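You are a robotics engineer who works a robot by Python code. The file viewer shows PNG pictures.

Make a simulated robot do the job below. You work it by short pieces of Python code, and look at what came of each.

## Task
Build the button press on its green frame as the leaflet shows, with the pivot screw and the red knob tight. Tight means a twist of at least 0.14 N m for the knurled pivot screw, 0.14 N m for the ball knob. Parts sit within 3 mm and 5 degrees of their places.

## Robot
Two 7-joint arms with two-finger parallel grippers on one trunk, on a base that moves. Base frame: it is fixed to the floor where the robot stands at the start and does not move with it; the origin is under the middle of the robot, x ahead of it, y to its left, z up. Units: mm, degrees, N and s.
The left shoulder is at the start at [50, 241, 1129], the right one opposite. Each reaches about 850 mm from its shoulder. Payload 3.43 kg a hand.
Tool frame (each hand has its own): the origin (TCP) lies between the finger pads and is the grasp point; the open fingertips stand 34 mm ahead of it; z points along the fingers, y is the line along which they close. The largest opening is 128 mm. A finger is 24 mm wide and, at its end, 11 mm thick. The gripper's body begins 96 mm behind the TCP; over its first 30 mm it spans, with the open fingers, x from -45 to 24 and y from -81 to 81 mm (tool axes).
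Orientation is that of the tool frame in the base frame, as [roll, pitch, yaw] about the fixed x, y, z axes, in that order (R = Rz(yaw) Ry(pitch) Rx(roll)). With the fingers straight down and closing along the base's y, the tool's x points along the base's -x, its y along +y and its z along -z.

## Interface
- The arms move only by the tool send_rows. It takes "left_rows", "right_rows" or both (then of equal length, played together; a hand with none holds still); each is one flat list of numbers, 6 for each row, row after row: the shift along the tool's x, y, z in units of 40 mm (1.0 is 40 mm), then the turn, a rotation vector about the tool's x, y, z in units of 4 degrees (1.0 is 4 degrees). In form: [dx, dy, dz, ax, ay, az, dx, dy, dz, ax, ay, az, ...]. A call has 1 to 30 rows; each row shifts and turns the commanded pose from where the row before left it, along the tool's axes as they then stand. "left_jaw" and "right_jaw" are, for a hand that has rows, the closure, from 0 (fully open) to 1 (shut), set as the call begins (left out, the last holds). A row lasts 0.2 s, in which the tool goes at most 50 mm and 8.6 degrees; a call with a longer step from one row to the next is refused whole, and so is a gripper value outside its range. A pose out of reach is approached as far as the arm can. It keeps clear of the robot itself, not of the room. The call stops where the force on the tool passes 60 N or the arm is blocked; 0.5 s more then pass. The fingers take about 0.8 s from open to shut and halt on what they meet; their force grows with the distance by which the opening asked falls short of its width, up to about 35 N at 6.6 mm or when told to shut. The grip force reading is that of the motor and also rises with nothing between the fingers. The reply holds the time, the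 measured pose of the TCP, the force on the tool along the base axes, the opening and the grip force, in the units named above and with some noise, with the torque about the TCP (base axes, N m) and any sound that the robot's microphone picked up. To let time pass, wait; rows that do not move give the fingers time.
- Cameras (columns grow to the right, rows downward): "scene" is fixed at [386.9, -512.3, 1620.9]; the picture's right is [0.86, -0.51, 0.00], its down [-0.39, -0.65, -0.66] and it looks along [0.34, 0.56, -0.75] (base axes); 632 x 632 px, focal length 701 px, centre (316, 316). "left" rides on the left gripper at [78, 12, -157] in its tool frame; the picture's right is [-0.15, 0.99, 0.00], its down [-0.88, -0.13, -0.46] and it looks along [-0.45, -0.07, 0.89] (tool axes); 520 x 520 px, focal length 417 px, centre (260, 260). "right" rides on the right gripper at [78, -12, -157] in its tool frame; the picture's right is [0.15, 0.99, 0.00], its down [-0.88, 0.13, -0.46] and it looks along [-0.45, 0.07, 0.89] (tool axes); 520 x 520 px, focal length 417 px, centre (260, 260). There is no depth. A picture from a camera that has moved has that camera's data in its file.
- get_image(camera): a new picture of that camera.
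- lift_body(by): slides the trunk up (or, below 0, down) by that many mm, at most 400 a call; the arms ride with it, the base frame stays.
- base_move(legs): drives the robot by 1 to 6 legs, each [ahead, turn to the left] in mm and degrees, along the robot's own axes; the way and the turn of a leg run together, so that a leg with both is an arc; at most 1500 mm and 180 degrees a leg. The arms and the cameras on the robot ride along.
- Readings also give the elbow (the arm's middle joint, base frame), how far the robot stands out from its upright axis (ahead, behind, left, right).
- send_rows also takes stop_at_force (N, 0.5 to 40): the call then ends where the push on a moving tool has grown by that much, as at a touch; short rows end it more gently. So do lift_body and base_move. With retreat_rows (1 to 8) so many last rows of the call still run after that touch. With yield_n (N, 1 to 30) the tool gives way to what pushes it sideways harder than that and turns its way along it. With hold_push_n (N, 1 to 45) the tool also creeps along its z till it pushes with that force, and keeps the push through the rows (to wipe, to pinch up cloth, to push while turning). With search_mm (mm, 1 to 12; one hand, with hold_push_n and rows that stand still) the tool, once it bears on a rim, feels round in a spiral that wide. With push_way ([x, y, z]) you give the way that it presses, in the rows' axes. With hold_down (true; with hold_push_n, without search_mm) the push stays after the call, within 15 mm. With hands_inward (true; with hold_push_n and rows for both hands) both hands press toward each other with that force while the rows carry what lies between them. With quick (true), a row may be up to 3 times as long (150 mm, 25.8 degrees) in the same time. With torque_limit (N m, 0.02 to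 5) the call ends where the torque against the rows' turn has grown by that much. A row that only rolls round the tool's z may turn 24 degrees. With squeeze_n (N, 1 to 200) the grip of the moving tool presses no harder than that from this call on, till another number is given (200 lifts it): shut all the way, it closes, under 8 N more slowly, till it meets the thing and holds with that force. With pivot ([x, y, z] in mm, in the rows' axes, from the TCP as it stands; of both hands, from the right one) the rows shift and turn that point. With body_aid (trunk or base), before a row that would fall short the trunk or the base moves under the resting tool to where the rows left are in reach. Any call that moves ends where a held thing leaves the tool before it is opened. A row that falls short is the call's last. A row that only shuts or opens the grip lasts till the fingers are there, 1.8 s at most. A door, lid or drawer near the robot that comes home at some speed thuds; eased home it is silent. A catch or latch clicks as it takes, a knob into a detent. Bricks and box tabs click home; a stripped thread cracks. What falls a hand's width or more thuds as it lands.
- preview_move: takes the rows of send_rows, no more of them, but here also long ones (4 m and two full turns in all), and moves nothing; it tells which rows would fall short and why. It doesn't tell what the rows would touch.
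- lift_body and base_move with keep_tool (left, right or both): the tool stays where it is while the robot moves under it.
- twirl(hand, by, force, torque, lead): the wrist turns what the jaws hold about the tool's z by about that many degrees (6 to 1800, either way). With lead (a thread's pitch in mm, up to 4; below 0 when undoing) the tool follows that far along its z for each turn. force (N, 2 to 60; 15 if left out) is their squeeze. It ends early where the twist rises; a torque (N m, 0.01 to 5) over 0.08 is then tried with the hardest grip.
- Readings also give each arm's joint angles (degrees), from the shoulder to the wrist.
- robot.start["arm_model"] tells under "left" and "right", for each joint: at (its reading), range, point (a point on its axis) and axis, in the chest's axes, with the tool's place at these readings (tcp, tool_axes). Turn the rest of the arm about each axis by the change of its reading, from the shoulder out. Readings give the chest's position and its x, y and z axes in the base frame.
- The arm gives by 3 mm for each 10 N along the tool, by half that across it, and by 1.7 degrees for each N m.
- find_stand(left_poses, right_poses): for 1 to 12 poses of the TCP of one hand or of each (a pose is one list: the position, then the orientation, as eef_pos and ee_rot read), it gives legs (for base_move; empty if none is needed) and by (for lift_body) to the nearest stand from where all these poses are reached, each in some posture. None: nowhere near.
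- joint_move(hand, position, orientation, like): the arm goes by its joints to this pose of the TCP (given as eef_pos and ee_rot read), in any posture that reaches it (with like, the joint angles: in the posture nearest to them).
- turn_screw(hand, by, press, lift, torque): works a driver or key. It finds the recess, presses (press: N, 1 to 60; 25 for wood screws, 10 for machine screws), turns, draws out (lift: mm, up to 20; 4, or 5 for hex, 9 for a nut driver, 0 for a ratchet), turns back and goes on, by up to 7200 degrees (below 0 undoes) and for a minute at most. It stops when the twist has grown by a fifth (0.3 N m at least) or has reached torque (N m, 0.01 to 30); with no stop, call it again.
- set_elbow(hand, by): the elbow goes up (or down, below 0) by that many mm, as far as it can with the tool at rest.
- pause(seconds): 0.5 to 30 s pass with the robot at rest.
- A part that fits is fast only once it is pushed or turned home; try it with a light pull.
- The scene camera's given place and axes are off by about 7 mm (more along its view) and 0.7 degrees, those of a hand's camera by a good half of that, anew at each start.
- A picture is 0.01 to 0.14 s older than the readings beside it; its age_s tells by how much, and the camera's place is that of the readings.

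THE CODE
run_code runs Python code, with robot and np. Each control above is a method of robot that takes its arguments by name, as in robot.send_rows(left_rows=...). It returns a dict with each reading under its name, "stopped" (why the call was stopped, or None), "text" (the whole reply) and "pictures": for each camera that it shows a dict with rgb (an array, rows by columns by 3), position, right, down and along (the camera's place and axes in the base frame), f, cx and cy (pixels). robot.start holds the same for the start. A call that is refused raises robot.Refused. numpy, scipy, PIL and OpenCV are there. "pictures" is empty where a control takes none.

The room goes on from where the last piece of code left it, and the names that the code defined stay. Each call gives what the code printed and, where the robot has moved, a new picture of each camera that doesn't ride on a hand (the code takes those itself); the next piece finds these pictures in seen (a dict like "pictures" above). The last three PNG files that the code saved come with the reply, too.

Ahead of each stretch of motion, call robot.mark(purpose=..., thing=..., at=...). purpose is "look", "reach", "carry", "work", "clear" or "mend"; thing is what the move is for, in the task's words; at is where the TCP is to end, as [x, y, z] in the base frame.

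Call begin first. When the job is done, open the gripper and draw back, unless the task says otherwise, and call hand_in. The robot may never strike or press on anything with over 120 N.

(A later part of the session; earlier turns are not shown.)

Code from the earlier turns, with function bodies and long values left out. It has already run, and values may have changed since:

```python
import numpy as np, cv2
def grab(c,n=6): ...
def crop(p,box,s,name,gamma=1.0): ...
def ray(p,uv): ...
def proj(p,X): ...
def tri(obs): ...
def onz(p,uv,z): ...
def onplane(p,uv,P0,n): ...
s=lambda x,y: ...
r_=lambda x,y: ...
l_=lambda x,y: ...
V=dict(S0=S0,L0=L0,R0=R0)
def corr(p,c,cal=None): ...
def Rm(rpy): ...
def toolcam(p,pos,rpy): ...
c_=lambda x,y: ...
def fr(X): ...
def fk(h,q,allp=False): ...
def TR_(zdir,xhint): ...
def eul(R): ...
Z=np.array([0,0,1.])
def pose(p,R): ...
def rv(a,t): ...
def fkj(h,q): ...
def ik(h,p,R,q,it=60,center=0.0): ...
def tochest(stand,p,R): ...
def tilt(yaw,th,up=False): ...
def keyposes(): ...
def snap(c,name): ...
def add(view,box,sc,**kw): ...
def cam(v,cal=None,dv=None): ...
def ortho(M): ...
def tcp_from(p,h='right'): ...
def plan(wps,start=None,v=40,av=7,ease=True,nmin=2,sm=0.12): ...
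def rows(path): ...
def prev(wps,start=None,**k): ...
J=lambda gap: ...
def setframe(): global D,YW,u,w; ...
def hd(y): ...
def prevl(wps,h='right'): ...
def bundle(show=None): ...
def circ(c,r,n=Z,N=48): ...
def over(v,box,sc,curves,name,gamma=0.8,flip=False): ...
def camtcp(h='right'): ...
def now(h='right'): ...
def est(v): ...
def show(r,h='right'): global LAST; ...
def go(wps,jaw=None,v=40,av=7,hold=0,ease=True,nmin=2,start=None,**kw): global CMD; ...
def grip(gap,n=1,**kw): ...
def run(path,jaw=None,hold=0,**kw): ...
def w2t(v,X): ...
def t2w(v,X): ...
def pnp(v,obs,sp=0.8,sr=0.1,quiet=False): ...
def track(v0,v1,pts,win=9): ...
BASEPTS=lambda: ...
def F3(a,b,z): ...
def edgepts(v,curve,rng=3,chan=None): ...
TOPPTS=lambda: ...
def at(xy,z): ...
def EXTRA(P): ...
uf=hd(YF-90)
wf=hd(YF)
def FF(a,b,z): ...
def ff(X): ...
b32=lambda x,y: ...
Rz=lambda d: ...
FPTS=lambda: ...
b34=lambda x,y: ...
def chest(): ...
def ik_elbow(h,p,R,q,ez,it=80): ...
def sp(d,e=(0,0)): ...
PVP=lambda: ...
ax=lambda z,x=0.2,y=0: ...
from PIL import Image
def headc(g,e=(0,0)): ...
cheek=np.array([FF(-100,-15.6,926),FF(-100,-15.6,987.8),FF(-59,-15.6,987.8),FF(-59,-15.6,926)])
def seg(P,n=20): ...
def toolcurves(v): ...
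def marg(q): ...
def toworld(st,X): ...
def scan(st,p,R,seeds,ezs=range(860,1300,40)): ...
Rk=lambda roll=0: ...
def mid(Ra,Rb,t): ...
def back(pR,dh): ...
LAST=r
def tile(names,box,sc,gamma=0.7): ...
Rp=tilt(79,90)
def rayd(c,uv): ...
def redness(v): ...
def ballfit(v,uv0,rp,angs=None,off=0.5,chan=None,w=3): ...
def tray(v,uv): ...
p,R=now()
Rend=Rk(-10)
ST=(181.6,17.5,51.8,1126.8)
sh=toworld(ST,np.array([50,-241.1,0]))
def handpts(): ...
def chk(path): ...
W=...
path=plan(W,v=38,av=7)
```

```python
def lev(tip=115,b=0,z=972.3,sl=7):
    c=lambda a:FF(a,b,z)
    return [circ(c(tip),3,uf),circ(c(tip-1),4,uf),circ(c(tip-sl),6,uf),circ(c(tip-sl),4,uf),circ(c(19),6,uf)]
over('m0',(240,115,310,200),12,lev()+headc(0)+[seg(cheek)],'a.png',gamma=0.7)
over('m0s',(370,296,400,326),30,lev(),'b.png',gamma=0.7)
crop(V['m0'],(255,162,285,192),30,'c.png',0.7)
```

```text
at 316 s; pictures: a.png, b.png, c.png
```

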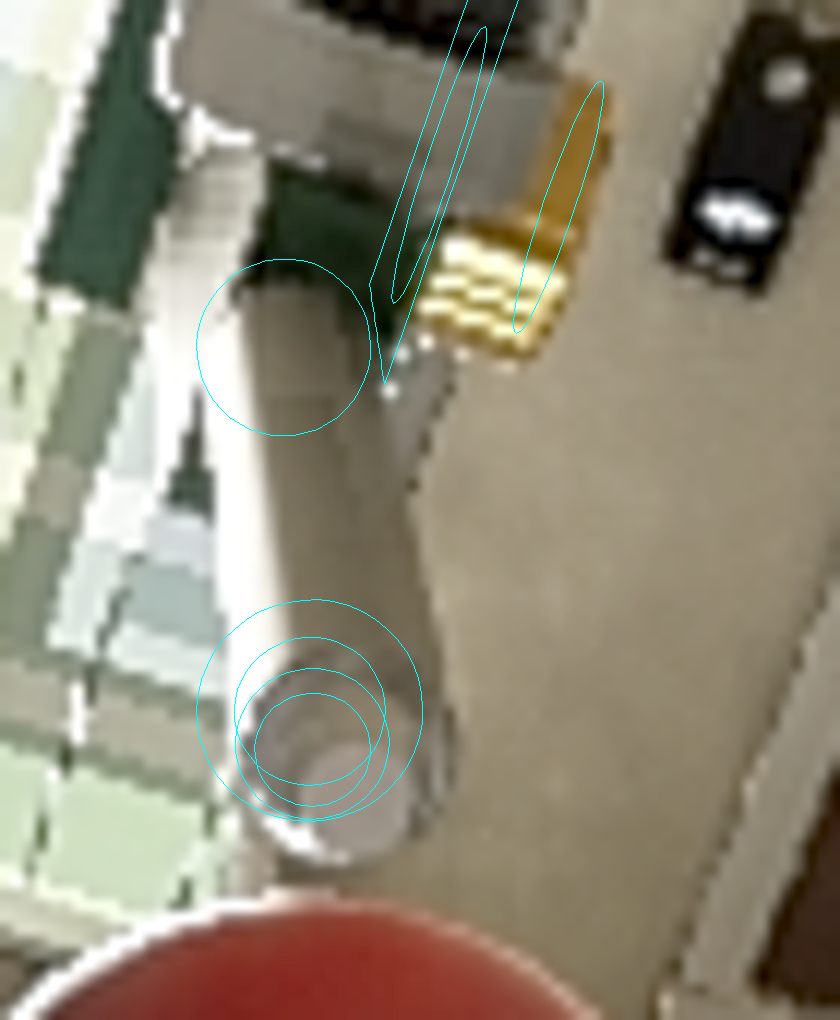

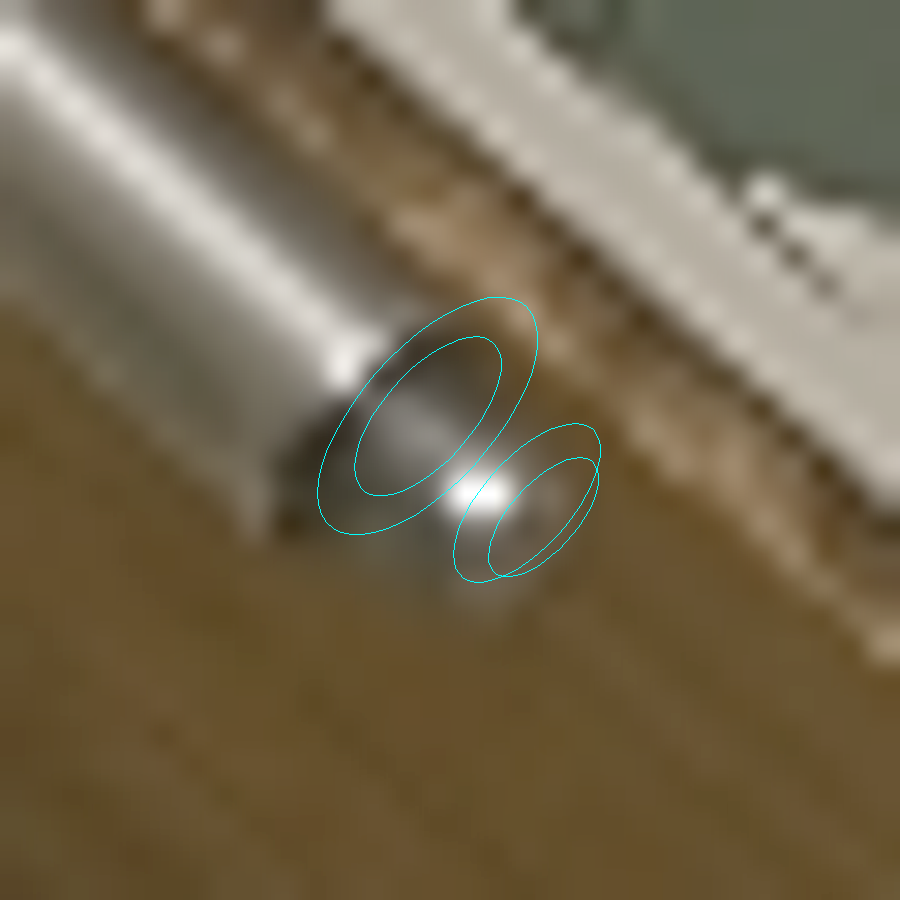

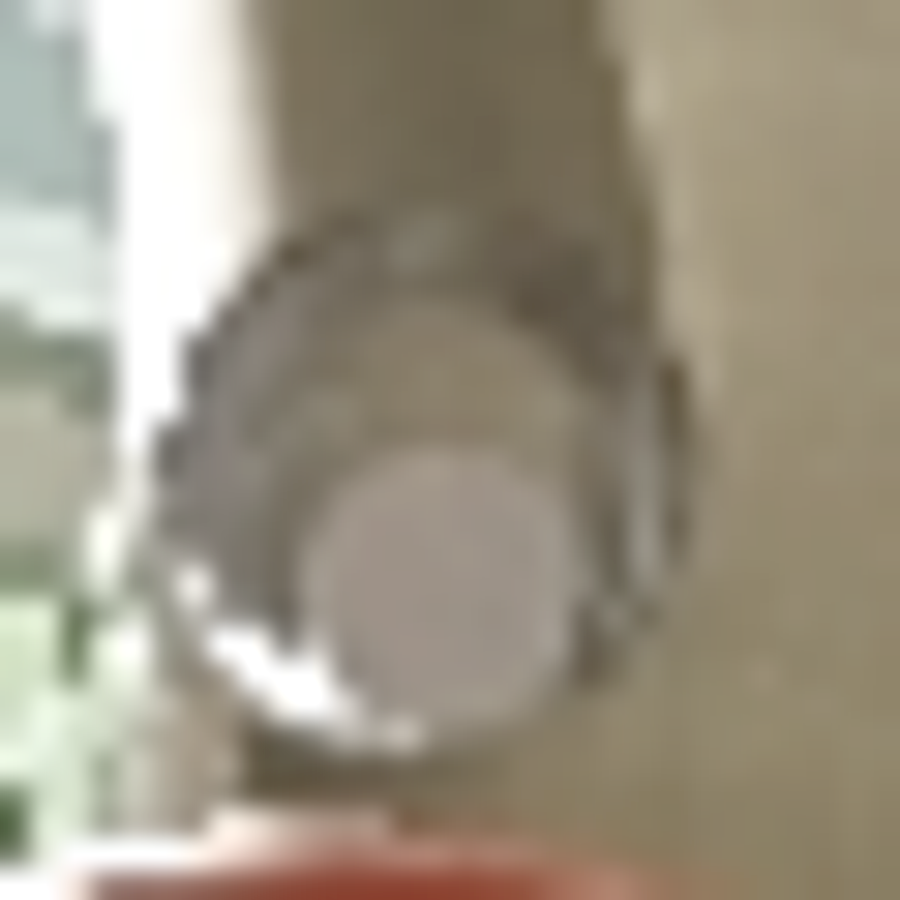

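```python
o=ballfit('m0',(265.2,224.7),34,w=4,angs=np.r_[np.arange(45,150,5)],chan=[1,-1,0]); print('hand',o[0],o[1]*417)
o=ballfit('m0s',(432.8,350),13.3,w=2.5,angs=np.r_[np.arange(-170,-95,6),np.arange(-30,70,6)],chan=[1,-1.6,0]); print('scene',o); uvb=o[0]
over('m0s',(412,330,452,370),22,[np.array([onz(cam('m0s'),uvb+o[1]*701*np.array([np.cos(t),np.sin(t)]),972) for t in np.linspace(0,2*np.pi,60)])],'a.png')
BT=np.array([0.6,-0.2,24.3])
p,R=est('m0'); print('ball by reading',ff(p+R@BT),proj(cam('m0s'),p+R@BT))
def tri2(obs):
    A=np.zeros((3,3));b=np.zeros(3)
    for v,uv in obs:
        c=cam(v); d=rayd(c,uv)[0]; M=np.eye(3)-np.outer(d,d); A+=M;b+=M@c['position']
    X=np.linalg.solve(A,b); return X,[proj(cam(v),X)-np.array(uv) for v,uv in obs]
for nm,u1,u2 in (('tip',(269.67,181.67),(387.0,314.2)),('sh',(268.8,177.8),(382.5,310.2))):
    X,e=tri2([('m0',u1),('m0s',u2)]); print(nm,ff(X),e,w2t('m0',X))
print(ff(onz(cam('m0s'),(387.0,314.2),972.3)),ff(onz(cam('m0s'),(382.5,310.2),972.3)))
over('m0',(235,0,355,150),7,[seg(cheek),seg(np.array([FF(-100,15.6,926),FF(-100,15.6,987.8),FF(-59,15.6,987.8),FF(-59,15.6,926)])),circ(FF(0,0,919.6),19),circ(FF(0,0,959.8),14),circ(FF(0,0,951),14)],'b.png',gamma=0.6)
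```

```text
hand [265.8 228.2] 30.56738105238134
scene (array([433. , 349.8]), np.float64(0.01821776292361618), array([ 0.5,  0.4, -0.8]), np.float64(0.5355729396744306), 30)
ball by reading [190.6   1.9 973. ] [433.1 350.4]
tip [116.1  -2.9 973.7] [array([ 0.1, -0. ]), array([ 0.1, -0.1])] [-0.8  3.9 98.8]
sh [107.9  -2.7 973.7] [array([ 0.3, -0.1]), array([ 0.1, -0.1])] [ -0.7   3.7 107.1]
[115.3  -2.1 972.3] [107.   -2.1 972.3]
at 316 s; pictures: a.png, b.png
```

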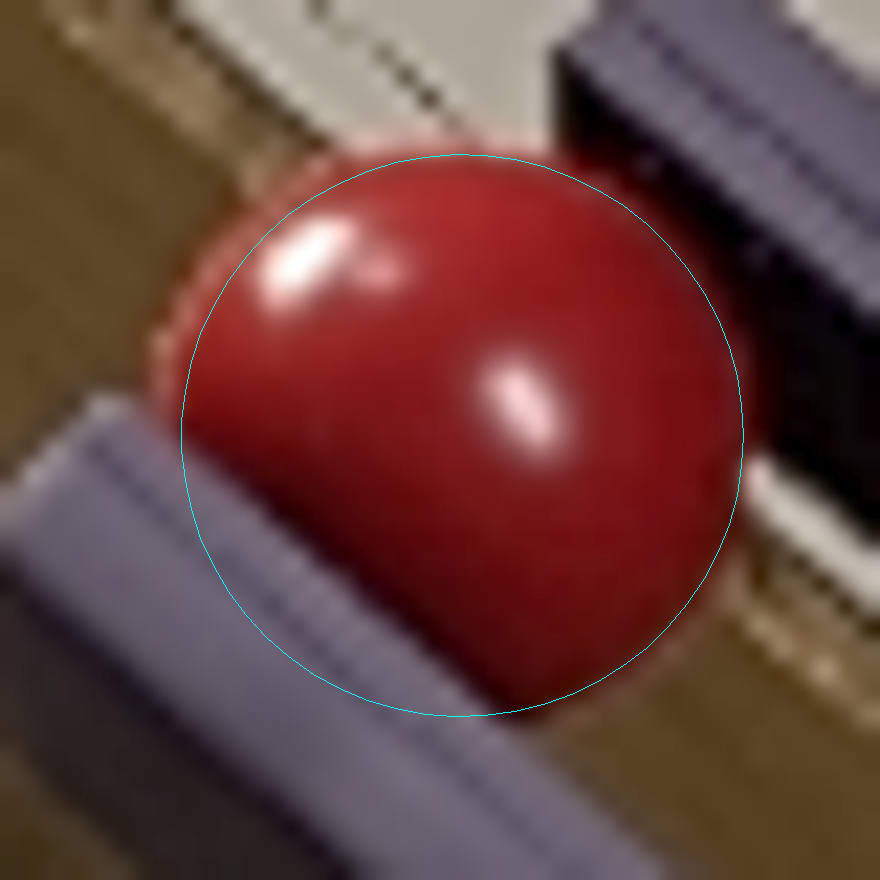

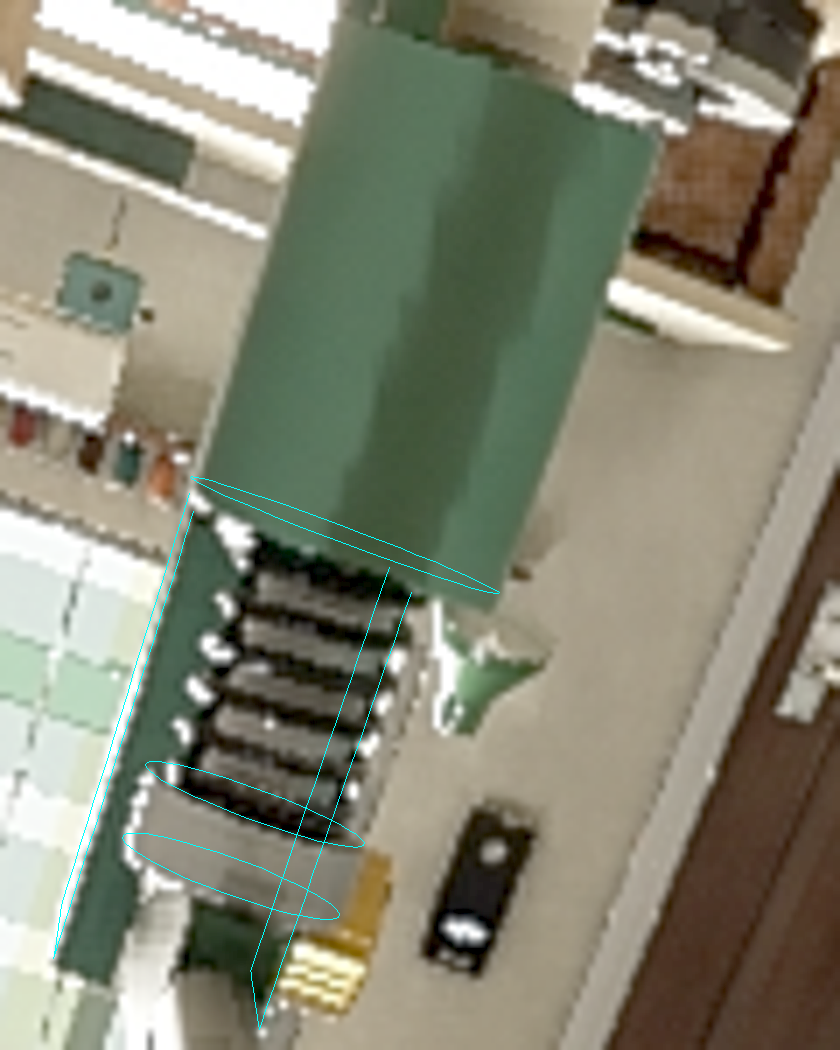

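```python
P=[]
for u1,u2 in (((105,34),(449.7,306.5)),((12.5,132),(484,269.2))):
    X,e=tri2([('m0',u1),('m0s',u2)]); print(ff(X),e); P.append(ff(X))
d=(P[1]-P[0])[1:]; d/=np.linalg.norm(d); n=np.array([d[1],-d[0]])
print('slope',np.degrees(np.arctan2(d[1],d[0])),'dist',(P[0][1:]-np.array([-2,972.3]))@n, 'dir',n)
TIP=t2w('m0',np.array([-1.0,4.0,99.5]))   # in the frame of the m0 reading
ax=-uf+0.011*wf; ax/=np.linalg.norm(ax)
Ra=lambda roll=0: TR_(ax,-Z)@Rm([0,0,roll])
def kp(g,roll,e=(0,0)):
    R=Ra(roll); return (TIP+wf*e[0]+Z*e[1]-R@(BT+np.array([0,0,13.2+g])),R)
print(ff(TIP),kp(6,-65)[0])
p,R=est('m0')
path=plan([kp(30,-42),kp(6,-65)],start=(p,R),v=16,av=7)
print(len(path)); print(robot.preview_move(right_rows=rows(path))['text'])
prevl([kp(6,-65),kp(0,-65),kp(0,25),kp(0,115),kp(0,205),kp(0,245)])
```

```text
[127.8 103.2 924.6] [array([-0.1,  0. ]), array([-0.,  0.])]
[142.3 137.5 984.3] [array([-0.2,  0. ]), array([-0.1,  0. ])]
slope 60.07564492131477 dist 114.92595635318496 dir [ 0.9 -0.5]
[115.4  -3.1 973.9] [ 763.  -115.5  974. ]
10
every row is in reach
every row is in reach
at 316 s; pictures: scene
```

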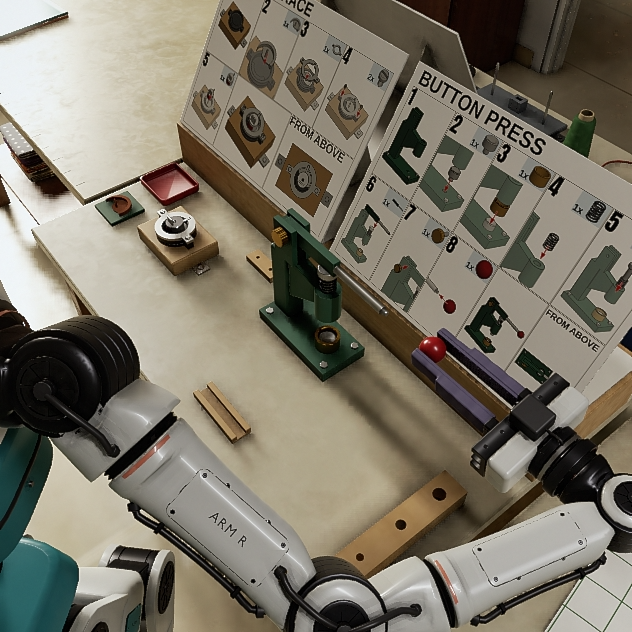

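```python
crop(V['m0'],(0,0,130,130),8,'a.png',0.7)
crop(V['m0s'],(430,250,550,370),8,'b.png',0.7)
crop(V['k0s'],(480,330,632,490),6,'c.png',0.7)
```

```text
at 316 s; pictures: a.png, b.png, c.png
```

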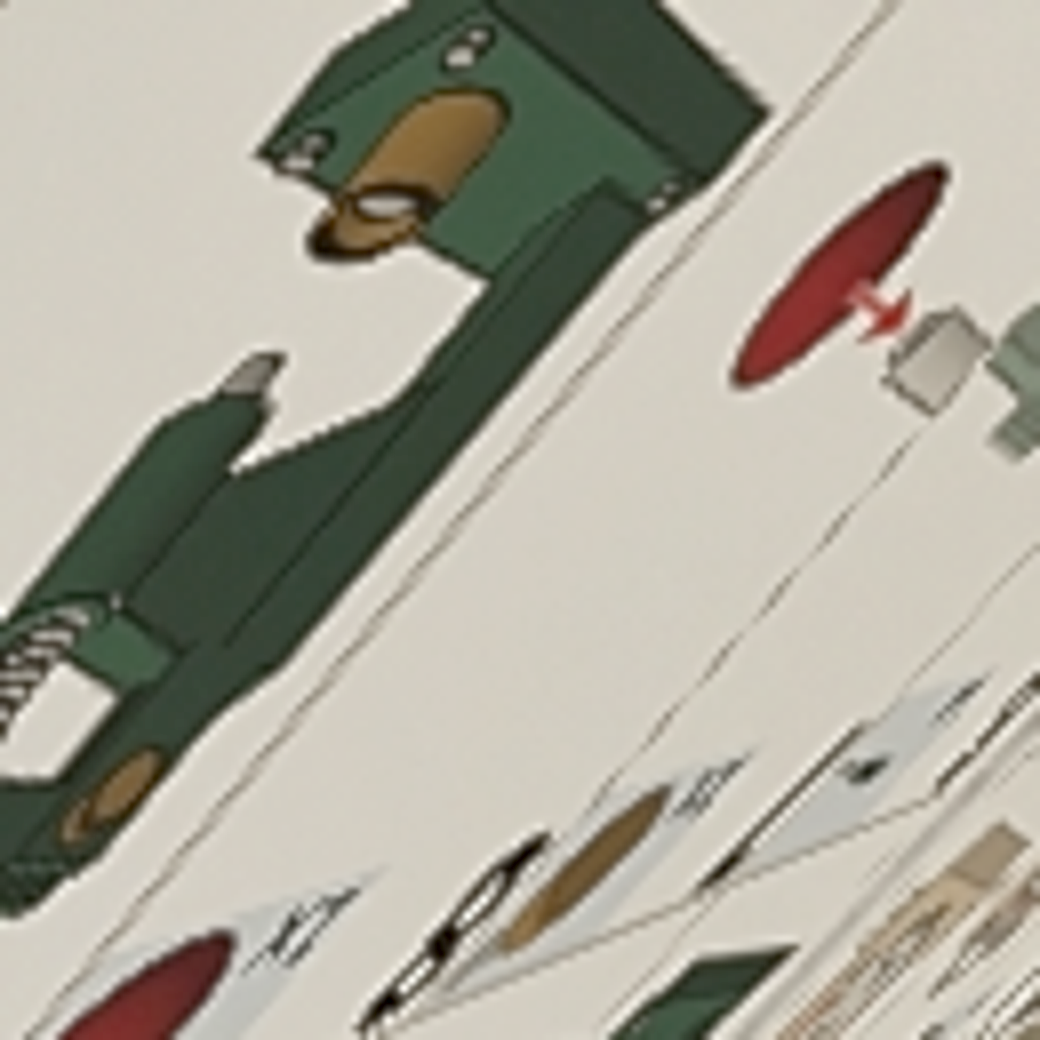

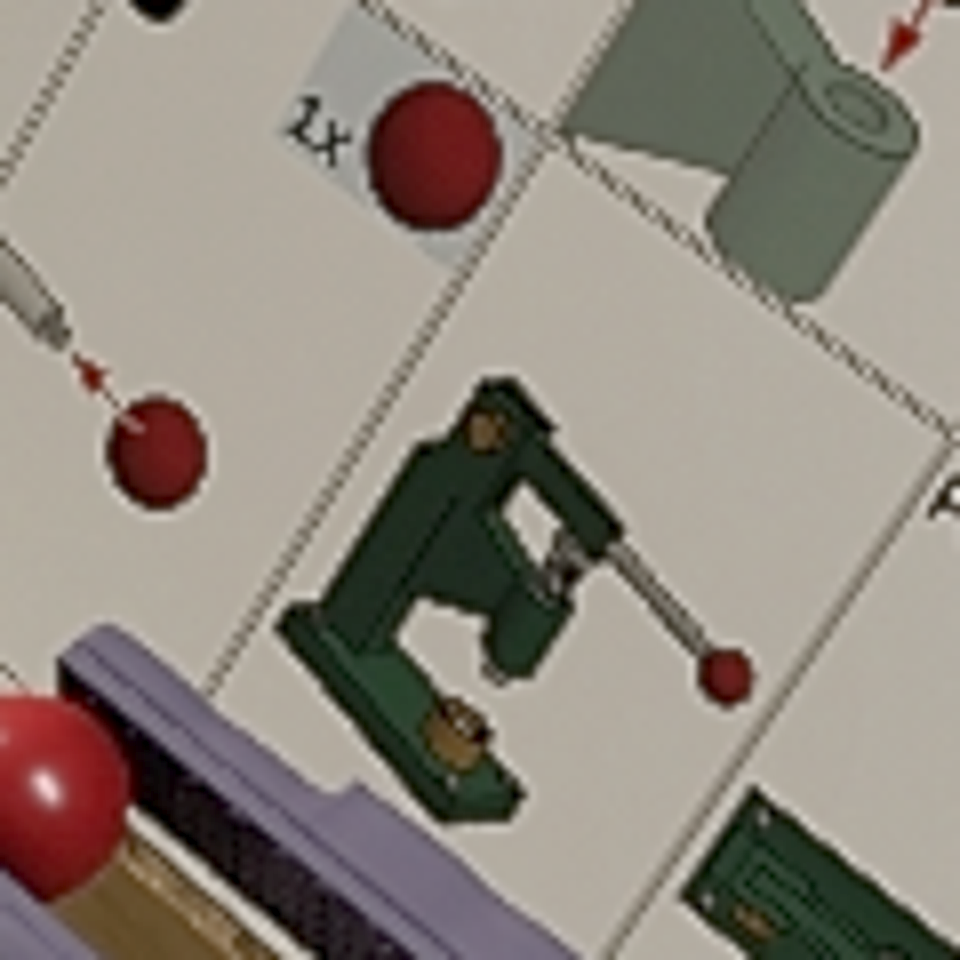

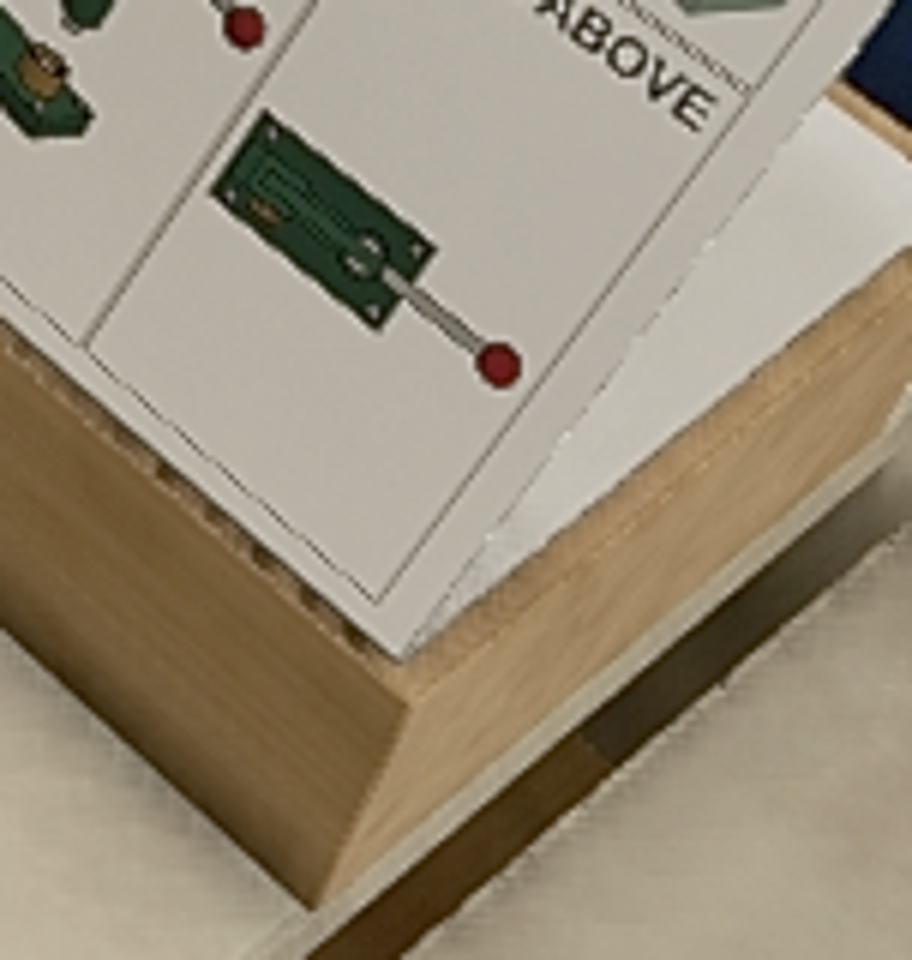

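```python
prs=[((105,34.3),(449.6,306.7)),((14.2,99.3),(430+485/8,250+430/8)),((48.3,25.5),(430+466/8,250+722/8)),((31.8,19.2),(430+523/8,250+795/8)),((96.5,14),(430+277/8,250+627/8)),((73,108.5),(438.5,236.5))]
P=[]
for u1,u2 in prs:
    X,e=tri2([('m0',u1),('m0s',u2)]); print(ff(X),e); P.append(X)
# stand's foot corners on the table, from the scene camera
for u in ((480+312/6,330+908/6),(480+0/6,330+630/6),(350+650/8,270+958/8),(350+0,270+355/8)):
    print('foot',ff(onz(cam('k0s'),u,779.8)))
P=np.array(P); cP=P.mean(0); nB=np.linalg.svd(P-cP)[2][2]; nB*=np.sign(nB@wf); print(nB@uf,nB@wf,nB[2],(P-cP)@nB)
for a in (150,250,320): print(a,(cP-FF(a,-3-(a-115)*0.011,973.9))@nB)
print('corner',ff(onplane(cam('k0s'),(480+400/6,330+658/6),cP,nB)))
```

```text
[128.  103.  924.7] [array([ 0.2, -0. ]), array([ 0.1, -0. ])]
[174.7 121.9 958.1] [array([ 0.4, -0.1]), array([ 0.1, -0. ])]
[197.6 101.6 922.4] [array([-1. ,  0.2]), array([-0.2,  0.1])]
[212.6  99.8 920.4] [array([ 1.1, -0.2]), array([ 0.2, -0.1])]
[161.9  97.6 915.4] [array([-0.7,  0.1]), array([-0.2,  0.1])]
[ 62.2 137.  983.1] [array([ 0.1, -0. ]), array([ 0., -0.])]
foot [333.3  76.7 779.8]
foot [242.7  75.2 779.8]
foot [146.8  76.  779.8]
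foot [-36.9  77.4 779.8]
0.005185478304984137 0.8672501230484106 -0.49784569385228694 [-0.1  0.   0.2 -0.2  0.1 -0. ]
150 116.68604664522462
250 117.12147395007939
320 117.42627306347782
corner [327.8  75.1 878.1]
at 316 s; pictures: none, as the robot has not moved
```

```python
p,R=est('m0')
path=plan([kp(25,-10),kp(6,-10)],start=(p,R),v=14,av=7)
r=run(path,hold=2)
snap('right','m1'); snap('scene','m1s')
crop(V['m1'],(220,110,320,230),8,'a.png',0.7)
crop(V['m1s'],(365,290,425,350),16,'b.png',0.7)
```

```text
7 rows, aim [ 763.3 -115.4  974.5] [-90.   80.    6.3]
t 317.5 stop None | cam [ 762.7 -114.9  974.2] [-90.8  80.    5.3] | read [ 764.3 -114.3  973.1] [-90.7  79.9   5.3] 
  F [-0.2  0.   0.8] T [0.03, 0.01, 0.0] gap 29.7 grip 34.5 q [ 141.1  139.  -113.4   81.3  142.5  -96.5  -92.7] elbow [ 490.  -329.2  949.5] chest [ 181.4   17.9 1124.5]
  > right joints allow a turn about the tool's z of: [280.0, -90.0]
at 318 s; pictures: scene, a.png, b.png
```

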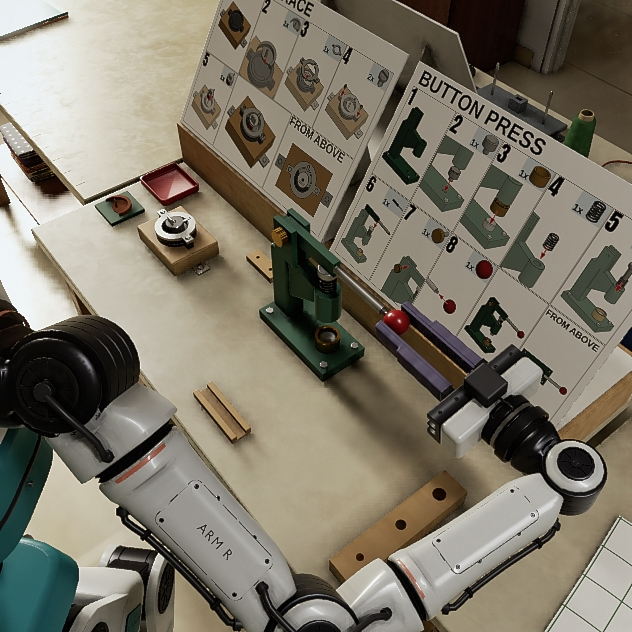

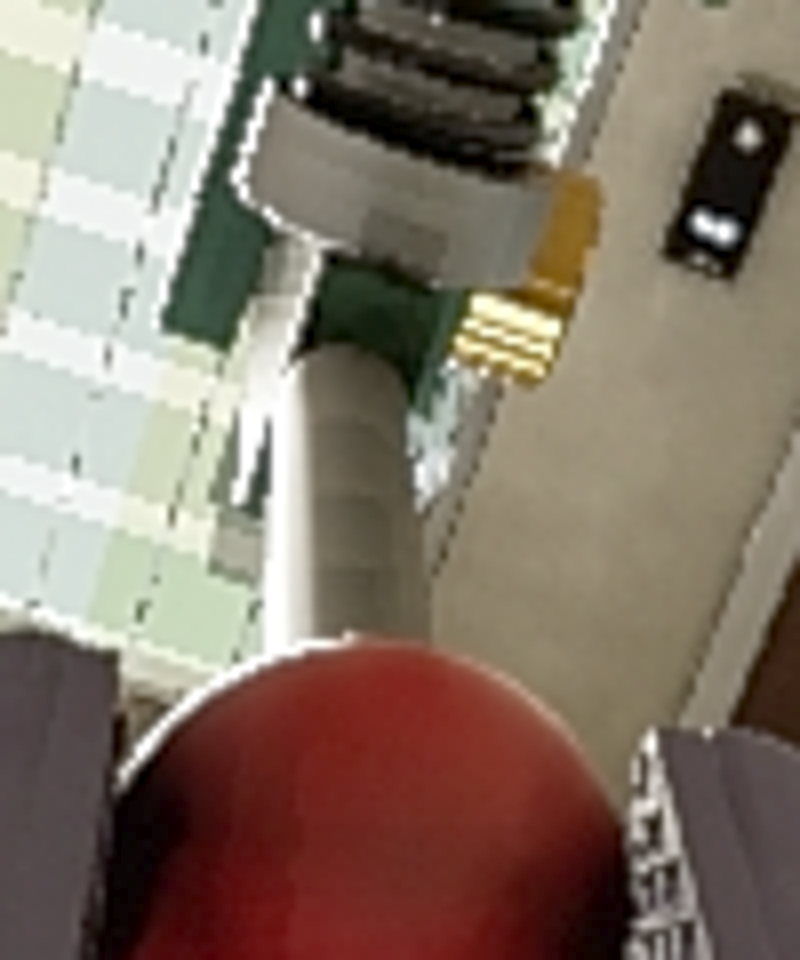

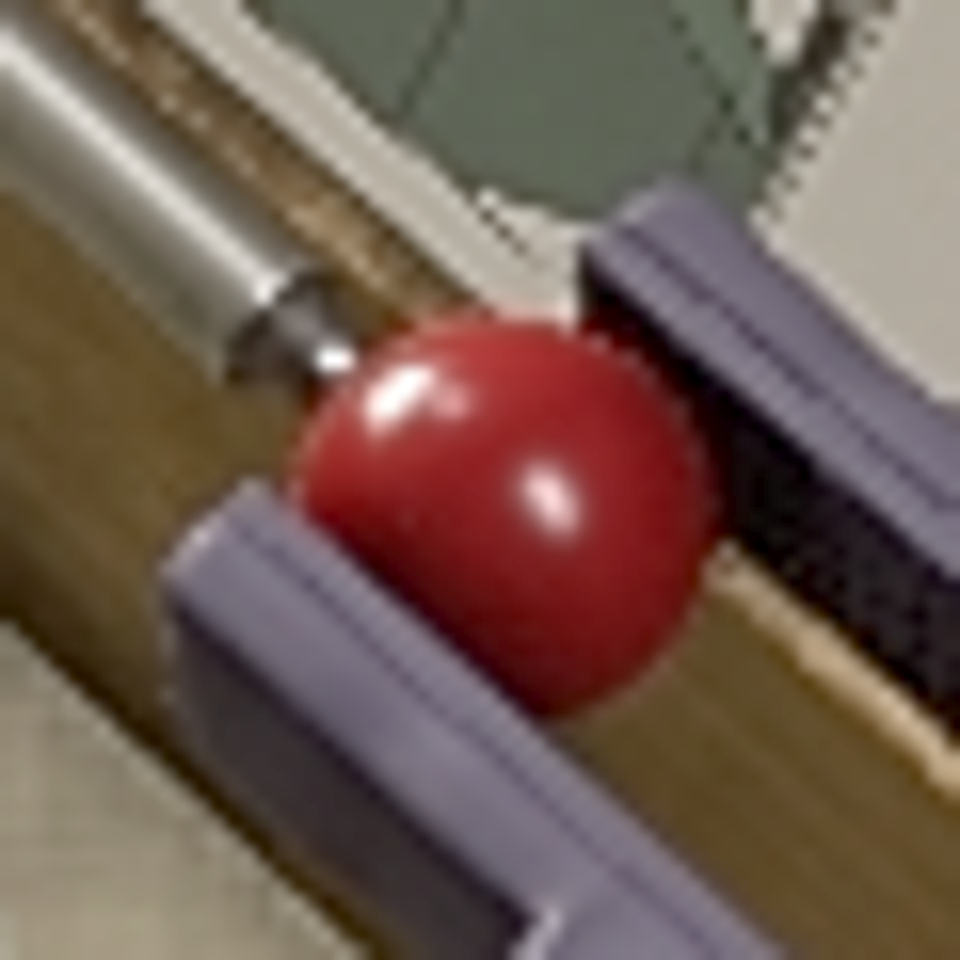

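```python
def rod(tip=115.3,b=-2.1,z=972.3):
    c=lambda a:FF(a,b*(a+76.5)/191.8,z)
    out=[circ(c(tip),3,uf),circ(c(tip-8.3),6,uf),circ(c(19),6,uf),circ(c(45),6,uf),circ(c(70),6,uf)]
    return out
ch2=seg(np.array([FF(-100,15.6,926),FF(-100,15.6,987.8),FF(-59,15.6,987.8),FF(-59,15.6,926)]))
G=lambda:rod()+[seg(cheek),ch2,circ(FF(0,0,919.6),19),circ(FF(0,0,959.8),14),circ(FF(0,0,951),14)]
over('m1',(225,60,325,230),6,G(),'a.png',gamma=0.7)
over('m0',(225,60,325,230),6,G(),'b.png',gamma=0.7)
for v in ('m0','m1'):
    print(v,ff(est(v)[0]),ff(t2w(v,BT)),proj(cam('m1s'),t2w(v,BT)))
```

```text
m0 [214.9   1.7 973.6] [190.6   1.9 973. ] [433.1 350.4]
m1 [158.3  -4.5 974.2] [134.   -3.8 973.6] [396.5 323.3]
at 318 s; pictures: a.png, b.png
```

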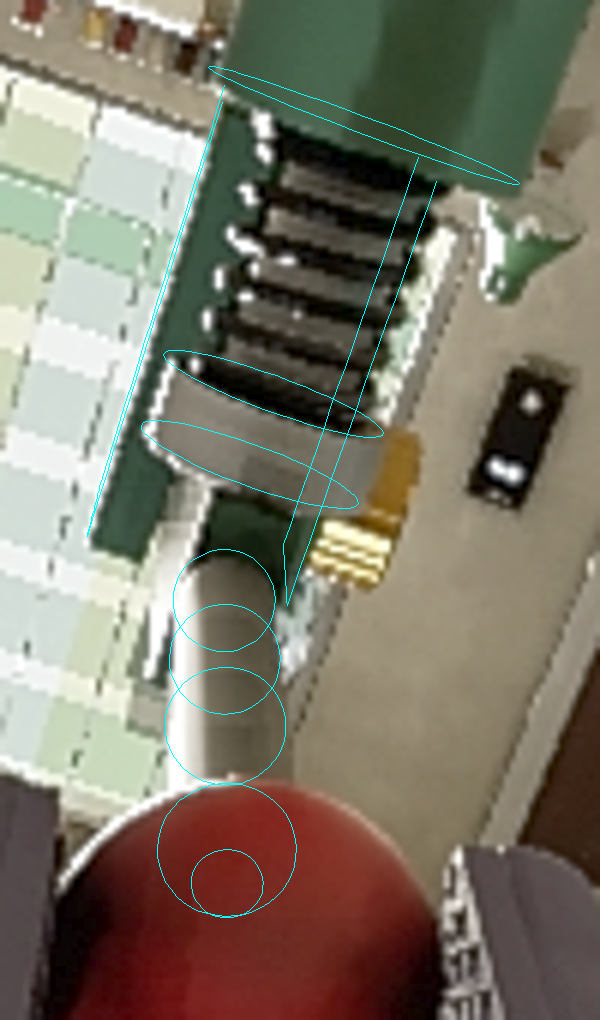

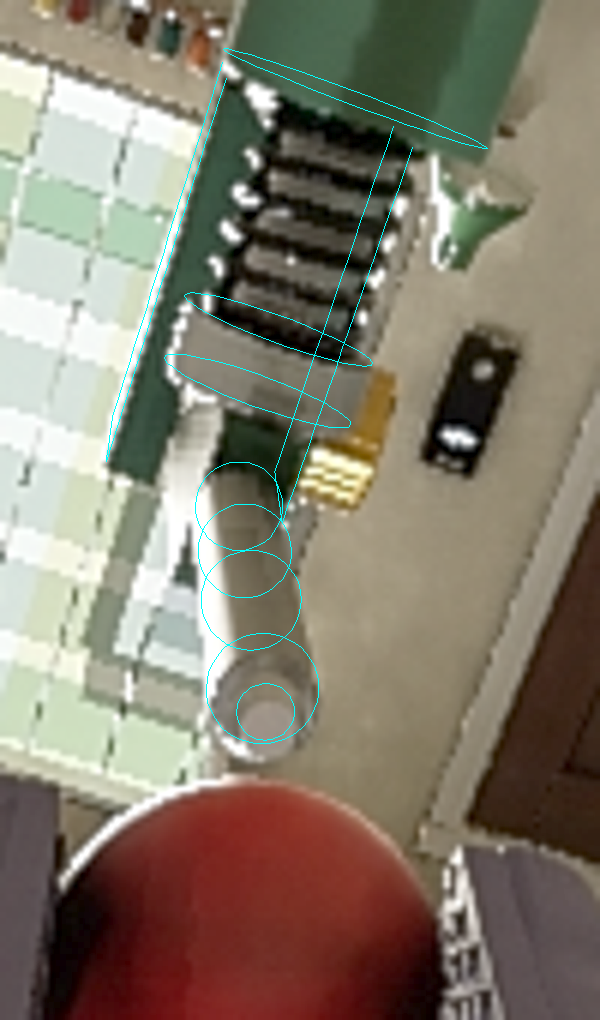

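```python
p,R=est('m1')
d=R.T@(wf*0.5)
rw=[d[0]/40,d[1]/40,3/40,0,0,0]+[0,0,1.5/40,0,0,0]*7
r=robot.send_rows(right_rows=[float(x) for x in rw],stop_at_force=3); show(r)
snap('right','m2'); snap('scene','m2s')
print(ff(est('m2')[0]), ff(np.array(r['right_eef_pos'])))
over('m2',(225,60,325,230),6,G(),'a.png',gamma=0.7)
crop(V['m2s'],(365,290,425,350),16,'b.png',0.7)
```

```text
t 319.3 stop stopped in row 6 (right hand): the force on the tool changed by as much as was asked; the commanded pose now lies on the row's line, as far along as the tool got | cam [ 762.6 -107.   973.9] [-90.5  79.9   5.6] | read [ 764.4 -108.5  973. ] [-90.9  79.9   5.3] 
  F [-0.2 -0.8 -1.4] T [-0.05, 0.01, 0.01] gap 29.7 grip 34.8 q [ 141.5  139.1 -114.1   82.3  142.2  -95.5  -92.4] elbow [ 490.6 -329.8  949.2] chest [ 181.5   17.9 1124.5]
  > right joints allow a turn about the tool's z of: [280.0, -90.0]
  > stopped in row 6 (right hand): the force on the tool changed by as much as was asked; the commanded pose now lies on the row's line, as far along as the tool got
[150.5  -3.6 973.9] [152.2  -2.  973. ]
at 319 s; pictures: scene, a.png, b.png
```

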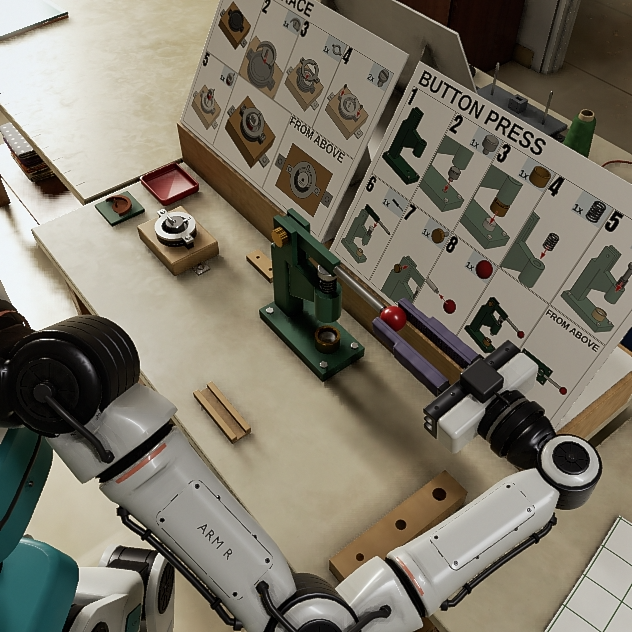

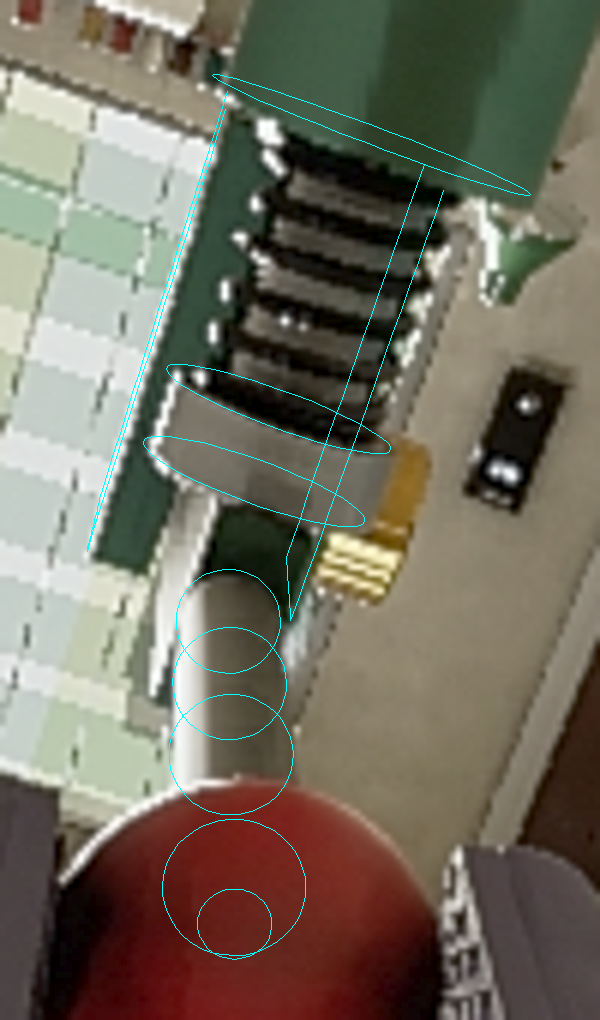

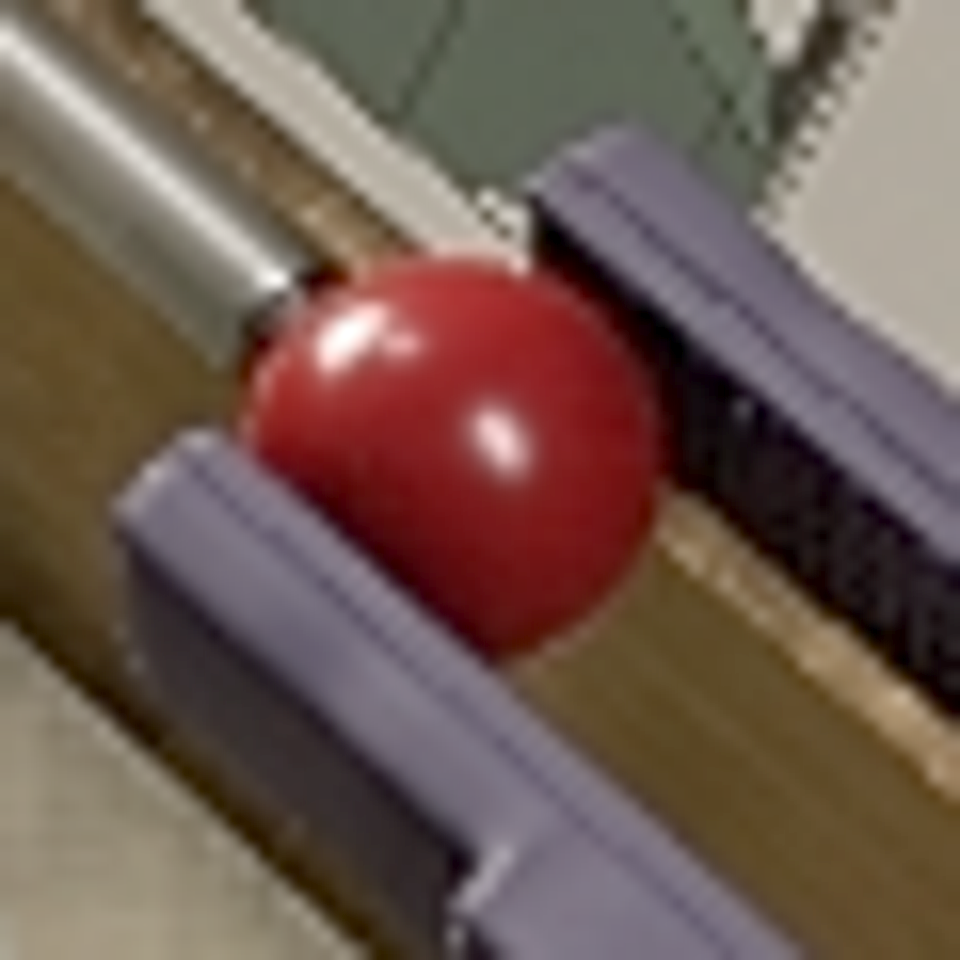

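```python
robot.mark(purpose='work',thing='red ball knob',at=[float(x) for x in FF(145,-2.3,972.5)])
def rollrows(total,n,lead=0.0):
    w=np.ones(n); w[0]=w[-1]=0.5; w=w/w.sum()*total
    return [float(x) for a in w for x in (0,0,lead*a/360/40,0,0,a/4)]
r=robot.send_rows(right_rows=rollrows(250,16),hold_push_n=4,torque_limit=0.18); show(r); print(r['text'][-400:])
snap('right','m3'); snap('scene','m3s')
print(ff(est('m3')[0]), ff(np.array(r['right_eef_pos'])))
Image.fromarray(V['m3']['rgb']).resize((1040,1040)).save('a.png')
crop(V['m3s'],(365,290,425,350),16,'b.png',0.7)
```

```text
t 322.9 stop None | cam [ 764.9 -106.3  972.8] [-90.  -30.    6.1] | read [ 763.5 -105.7  973.7] [-90.  -30.2   6.2] 
  F [-0.2 -3.  -2.4] T [-0.05, -0.01, -0.01] gap 29.7 grip 34.2 q [ 116.6  130.  -119.8   82.4  165.   -86.2  139.4] elbow [ 501.2 -374.4 1034. ] chest [ 181.6   17.6 1124.5]
  > right joints allow a turn about the tool's z of: [30.0, -340.0]
, 130.0, -119.8, 82.4, 165.0, -86.2, 139.4]
right_elbow: [501.2, -374.4, 1034.0]
right joints allow a turn about the tool's z of: [30.0, -340.0]
trunk travel left (down, up): [-297.0, 104.0]
robot x, y, heading: [183.1, 18.9, 51.8]
stands out: [427.0, 280.0, 500.0, 752.0]
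chest position: [181.6, 17.6, 1124.5]
chest axes: [[0.6191, 0.7853, 0.0002], [-0.7853, 0.6191, 0.0004], [0.0002, -0.0004, 1.0]]
[150.1  -1.2 972.8] [149.3  -2.5 973.7]
at 323 s; pictures: scene, a.png, b.png
```

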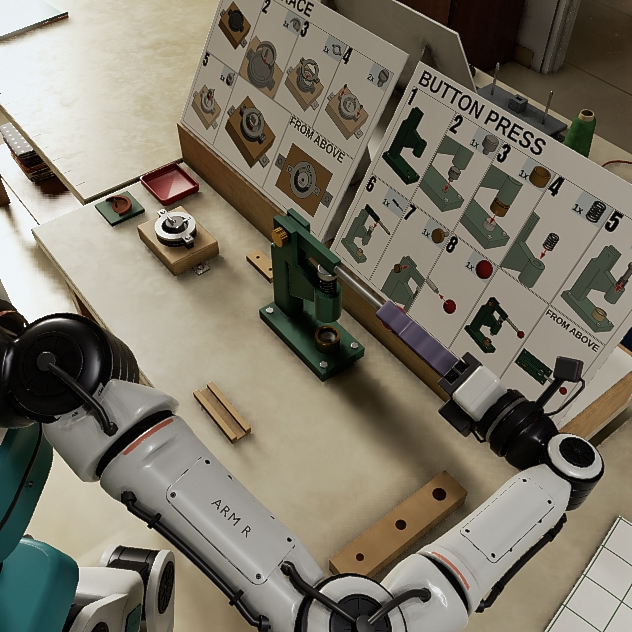

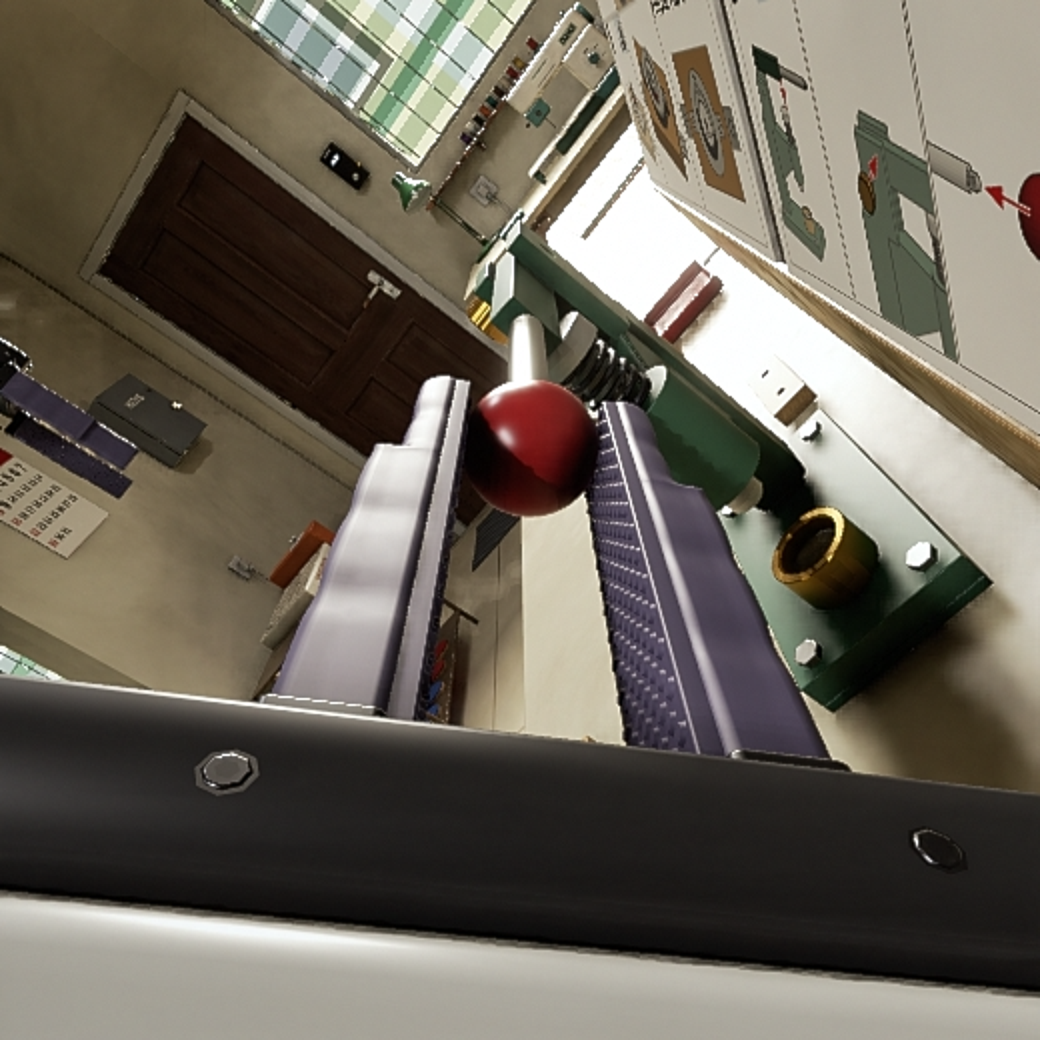

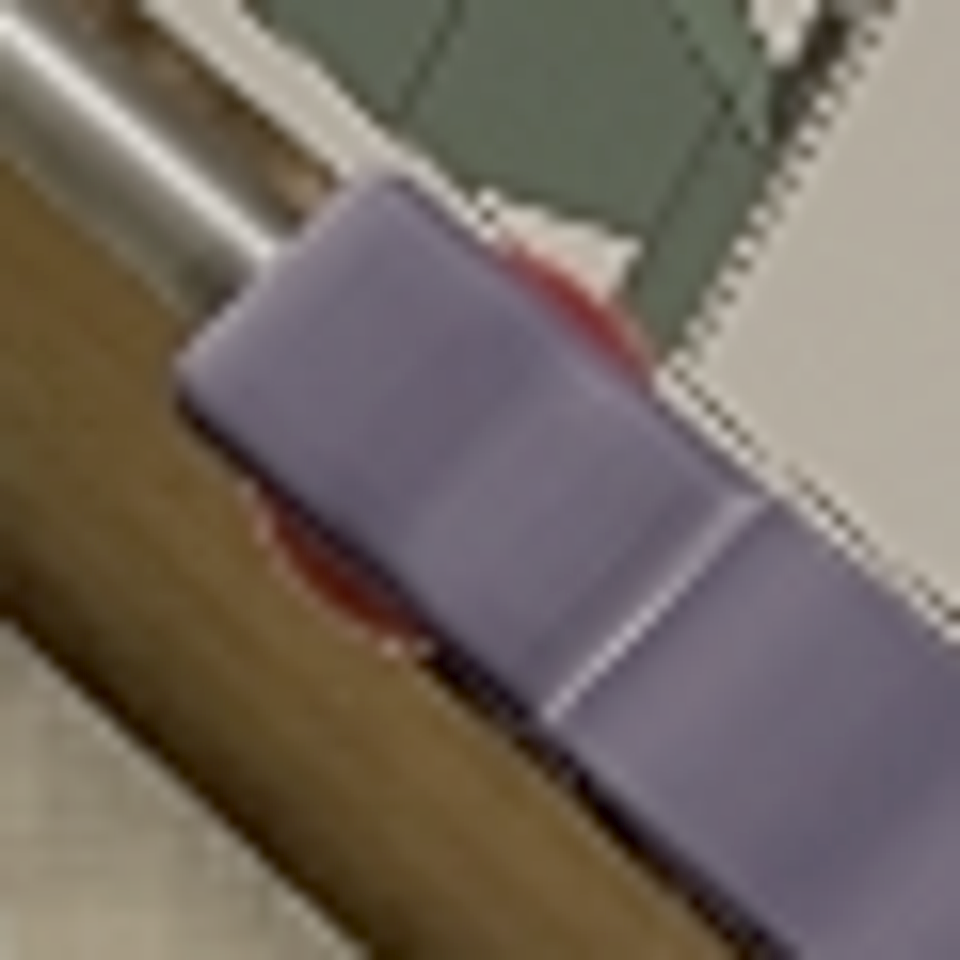

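```python
r=robot.send_rows(right_rows=[0,0,-1.2/40,0,0,0]*2+[0]*18); show(r); print([l for l in r['text'].split('\n') if 'mean' in l])
snap('right','m4'); snap('scene','m4s')
print(ff(est('m4')[0]), ff(np.array(r['right_eef_pos'])))
ims=tile(['m3','m4'],(225,110,325,270),5)
Image.fromarray(np.hstack(ims)).save('a.png')
ims=tile(['m3s','m4s'],(370,295,415,340),11)
Image.fromarray(np.hstack(ims)).save('b.png')
```

```text
t 324.0 stop None | cam [ 764.4 -108.5  973. ] [-90.  -30.    6.2] | read [ 763.3 -107.   973.7] [-90.2 -30.1   6.2] 
  F [-0.5  0.3 -0.3] T [-0.05, -0.06, -0.03] gap 29.7 grip 35.1 q [ 119.2  131.1 -119.2   82.5  162.4  -86.9  141.5] elbow [ 493.  -370.9 1022.1] chest [ 181.5   18.  1124.2]
  > right joints allow a turn about the tool's z of: [30.0, -340.0]
['left_mean force: [-0.12, -0.28, 0.02]', 'right_mean force: [0.21, -0.51, -1.48]']
[152.2  -1.9 973. ] [150.6  -2.9 973.7]
at 324 s; pictures: scene, a.png, b.png
```

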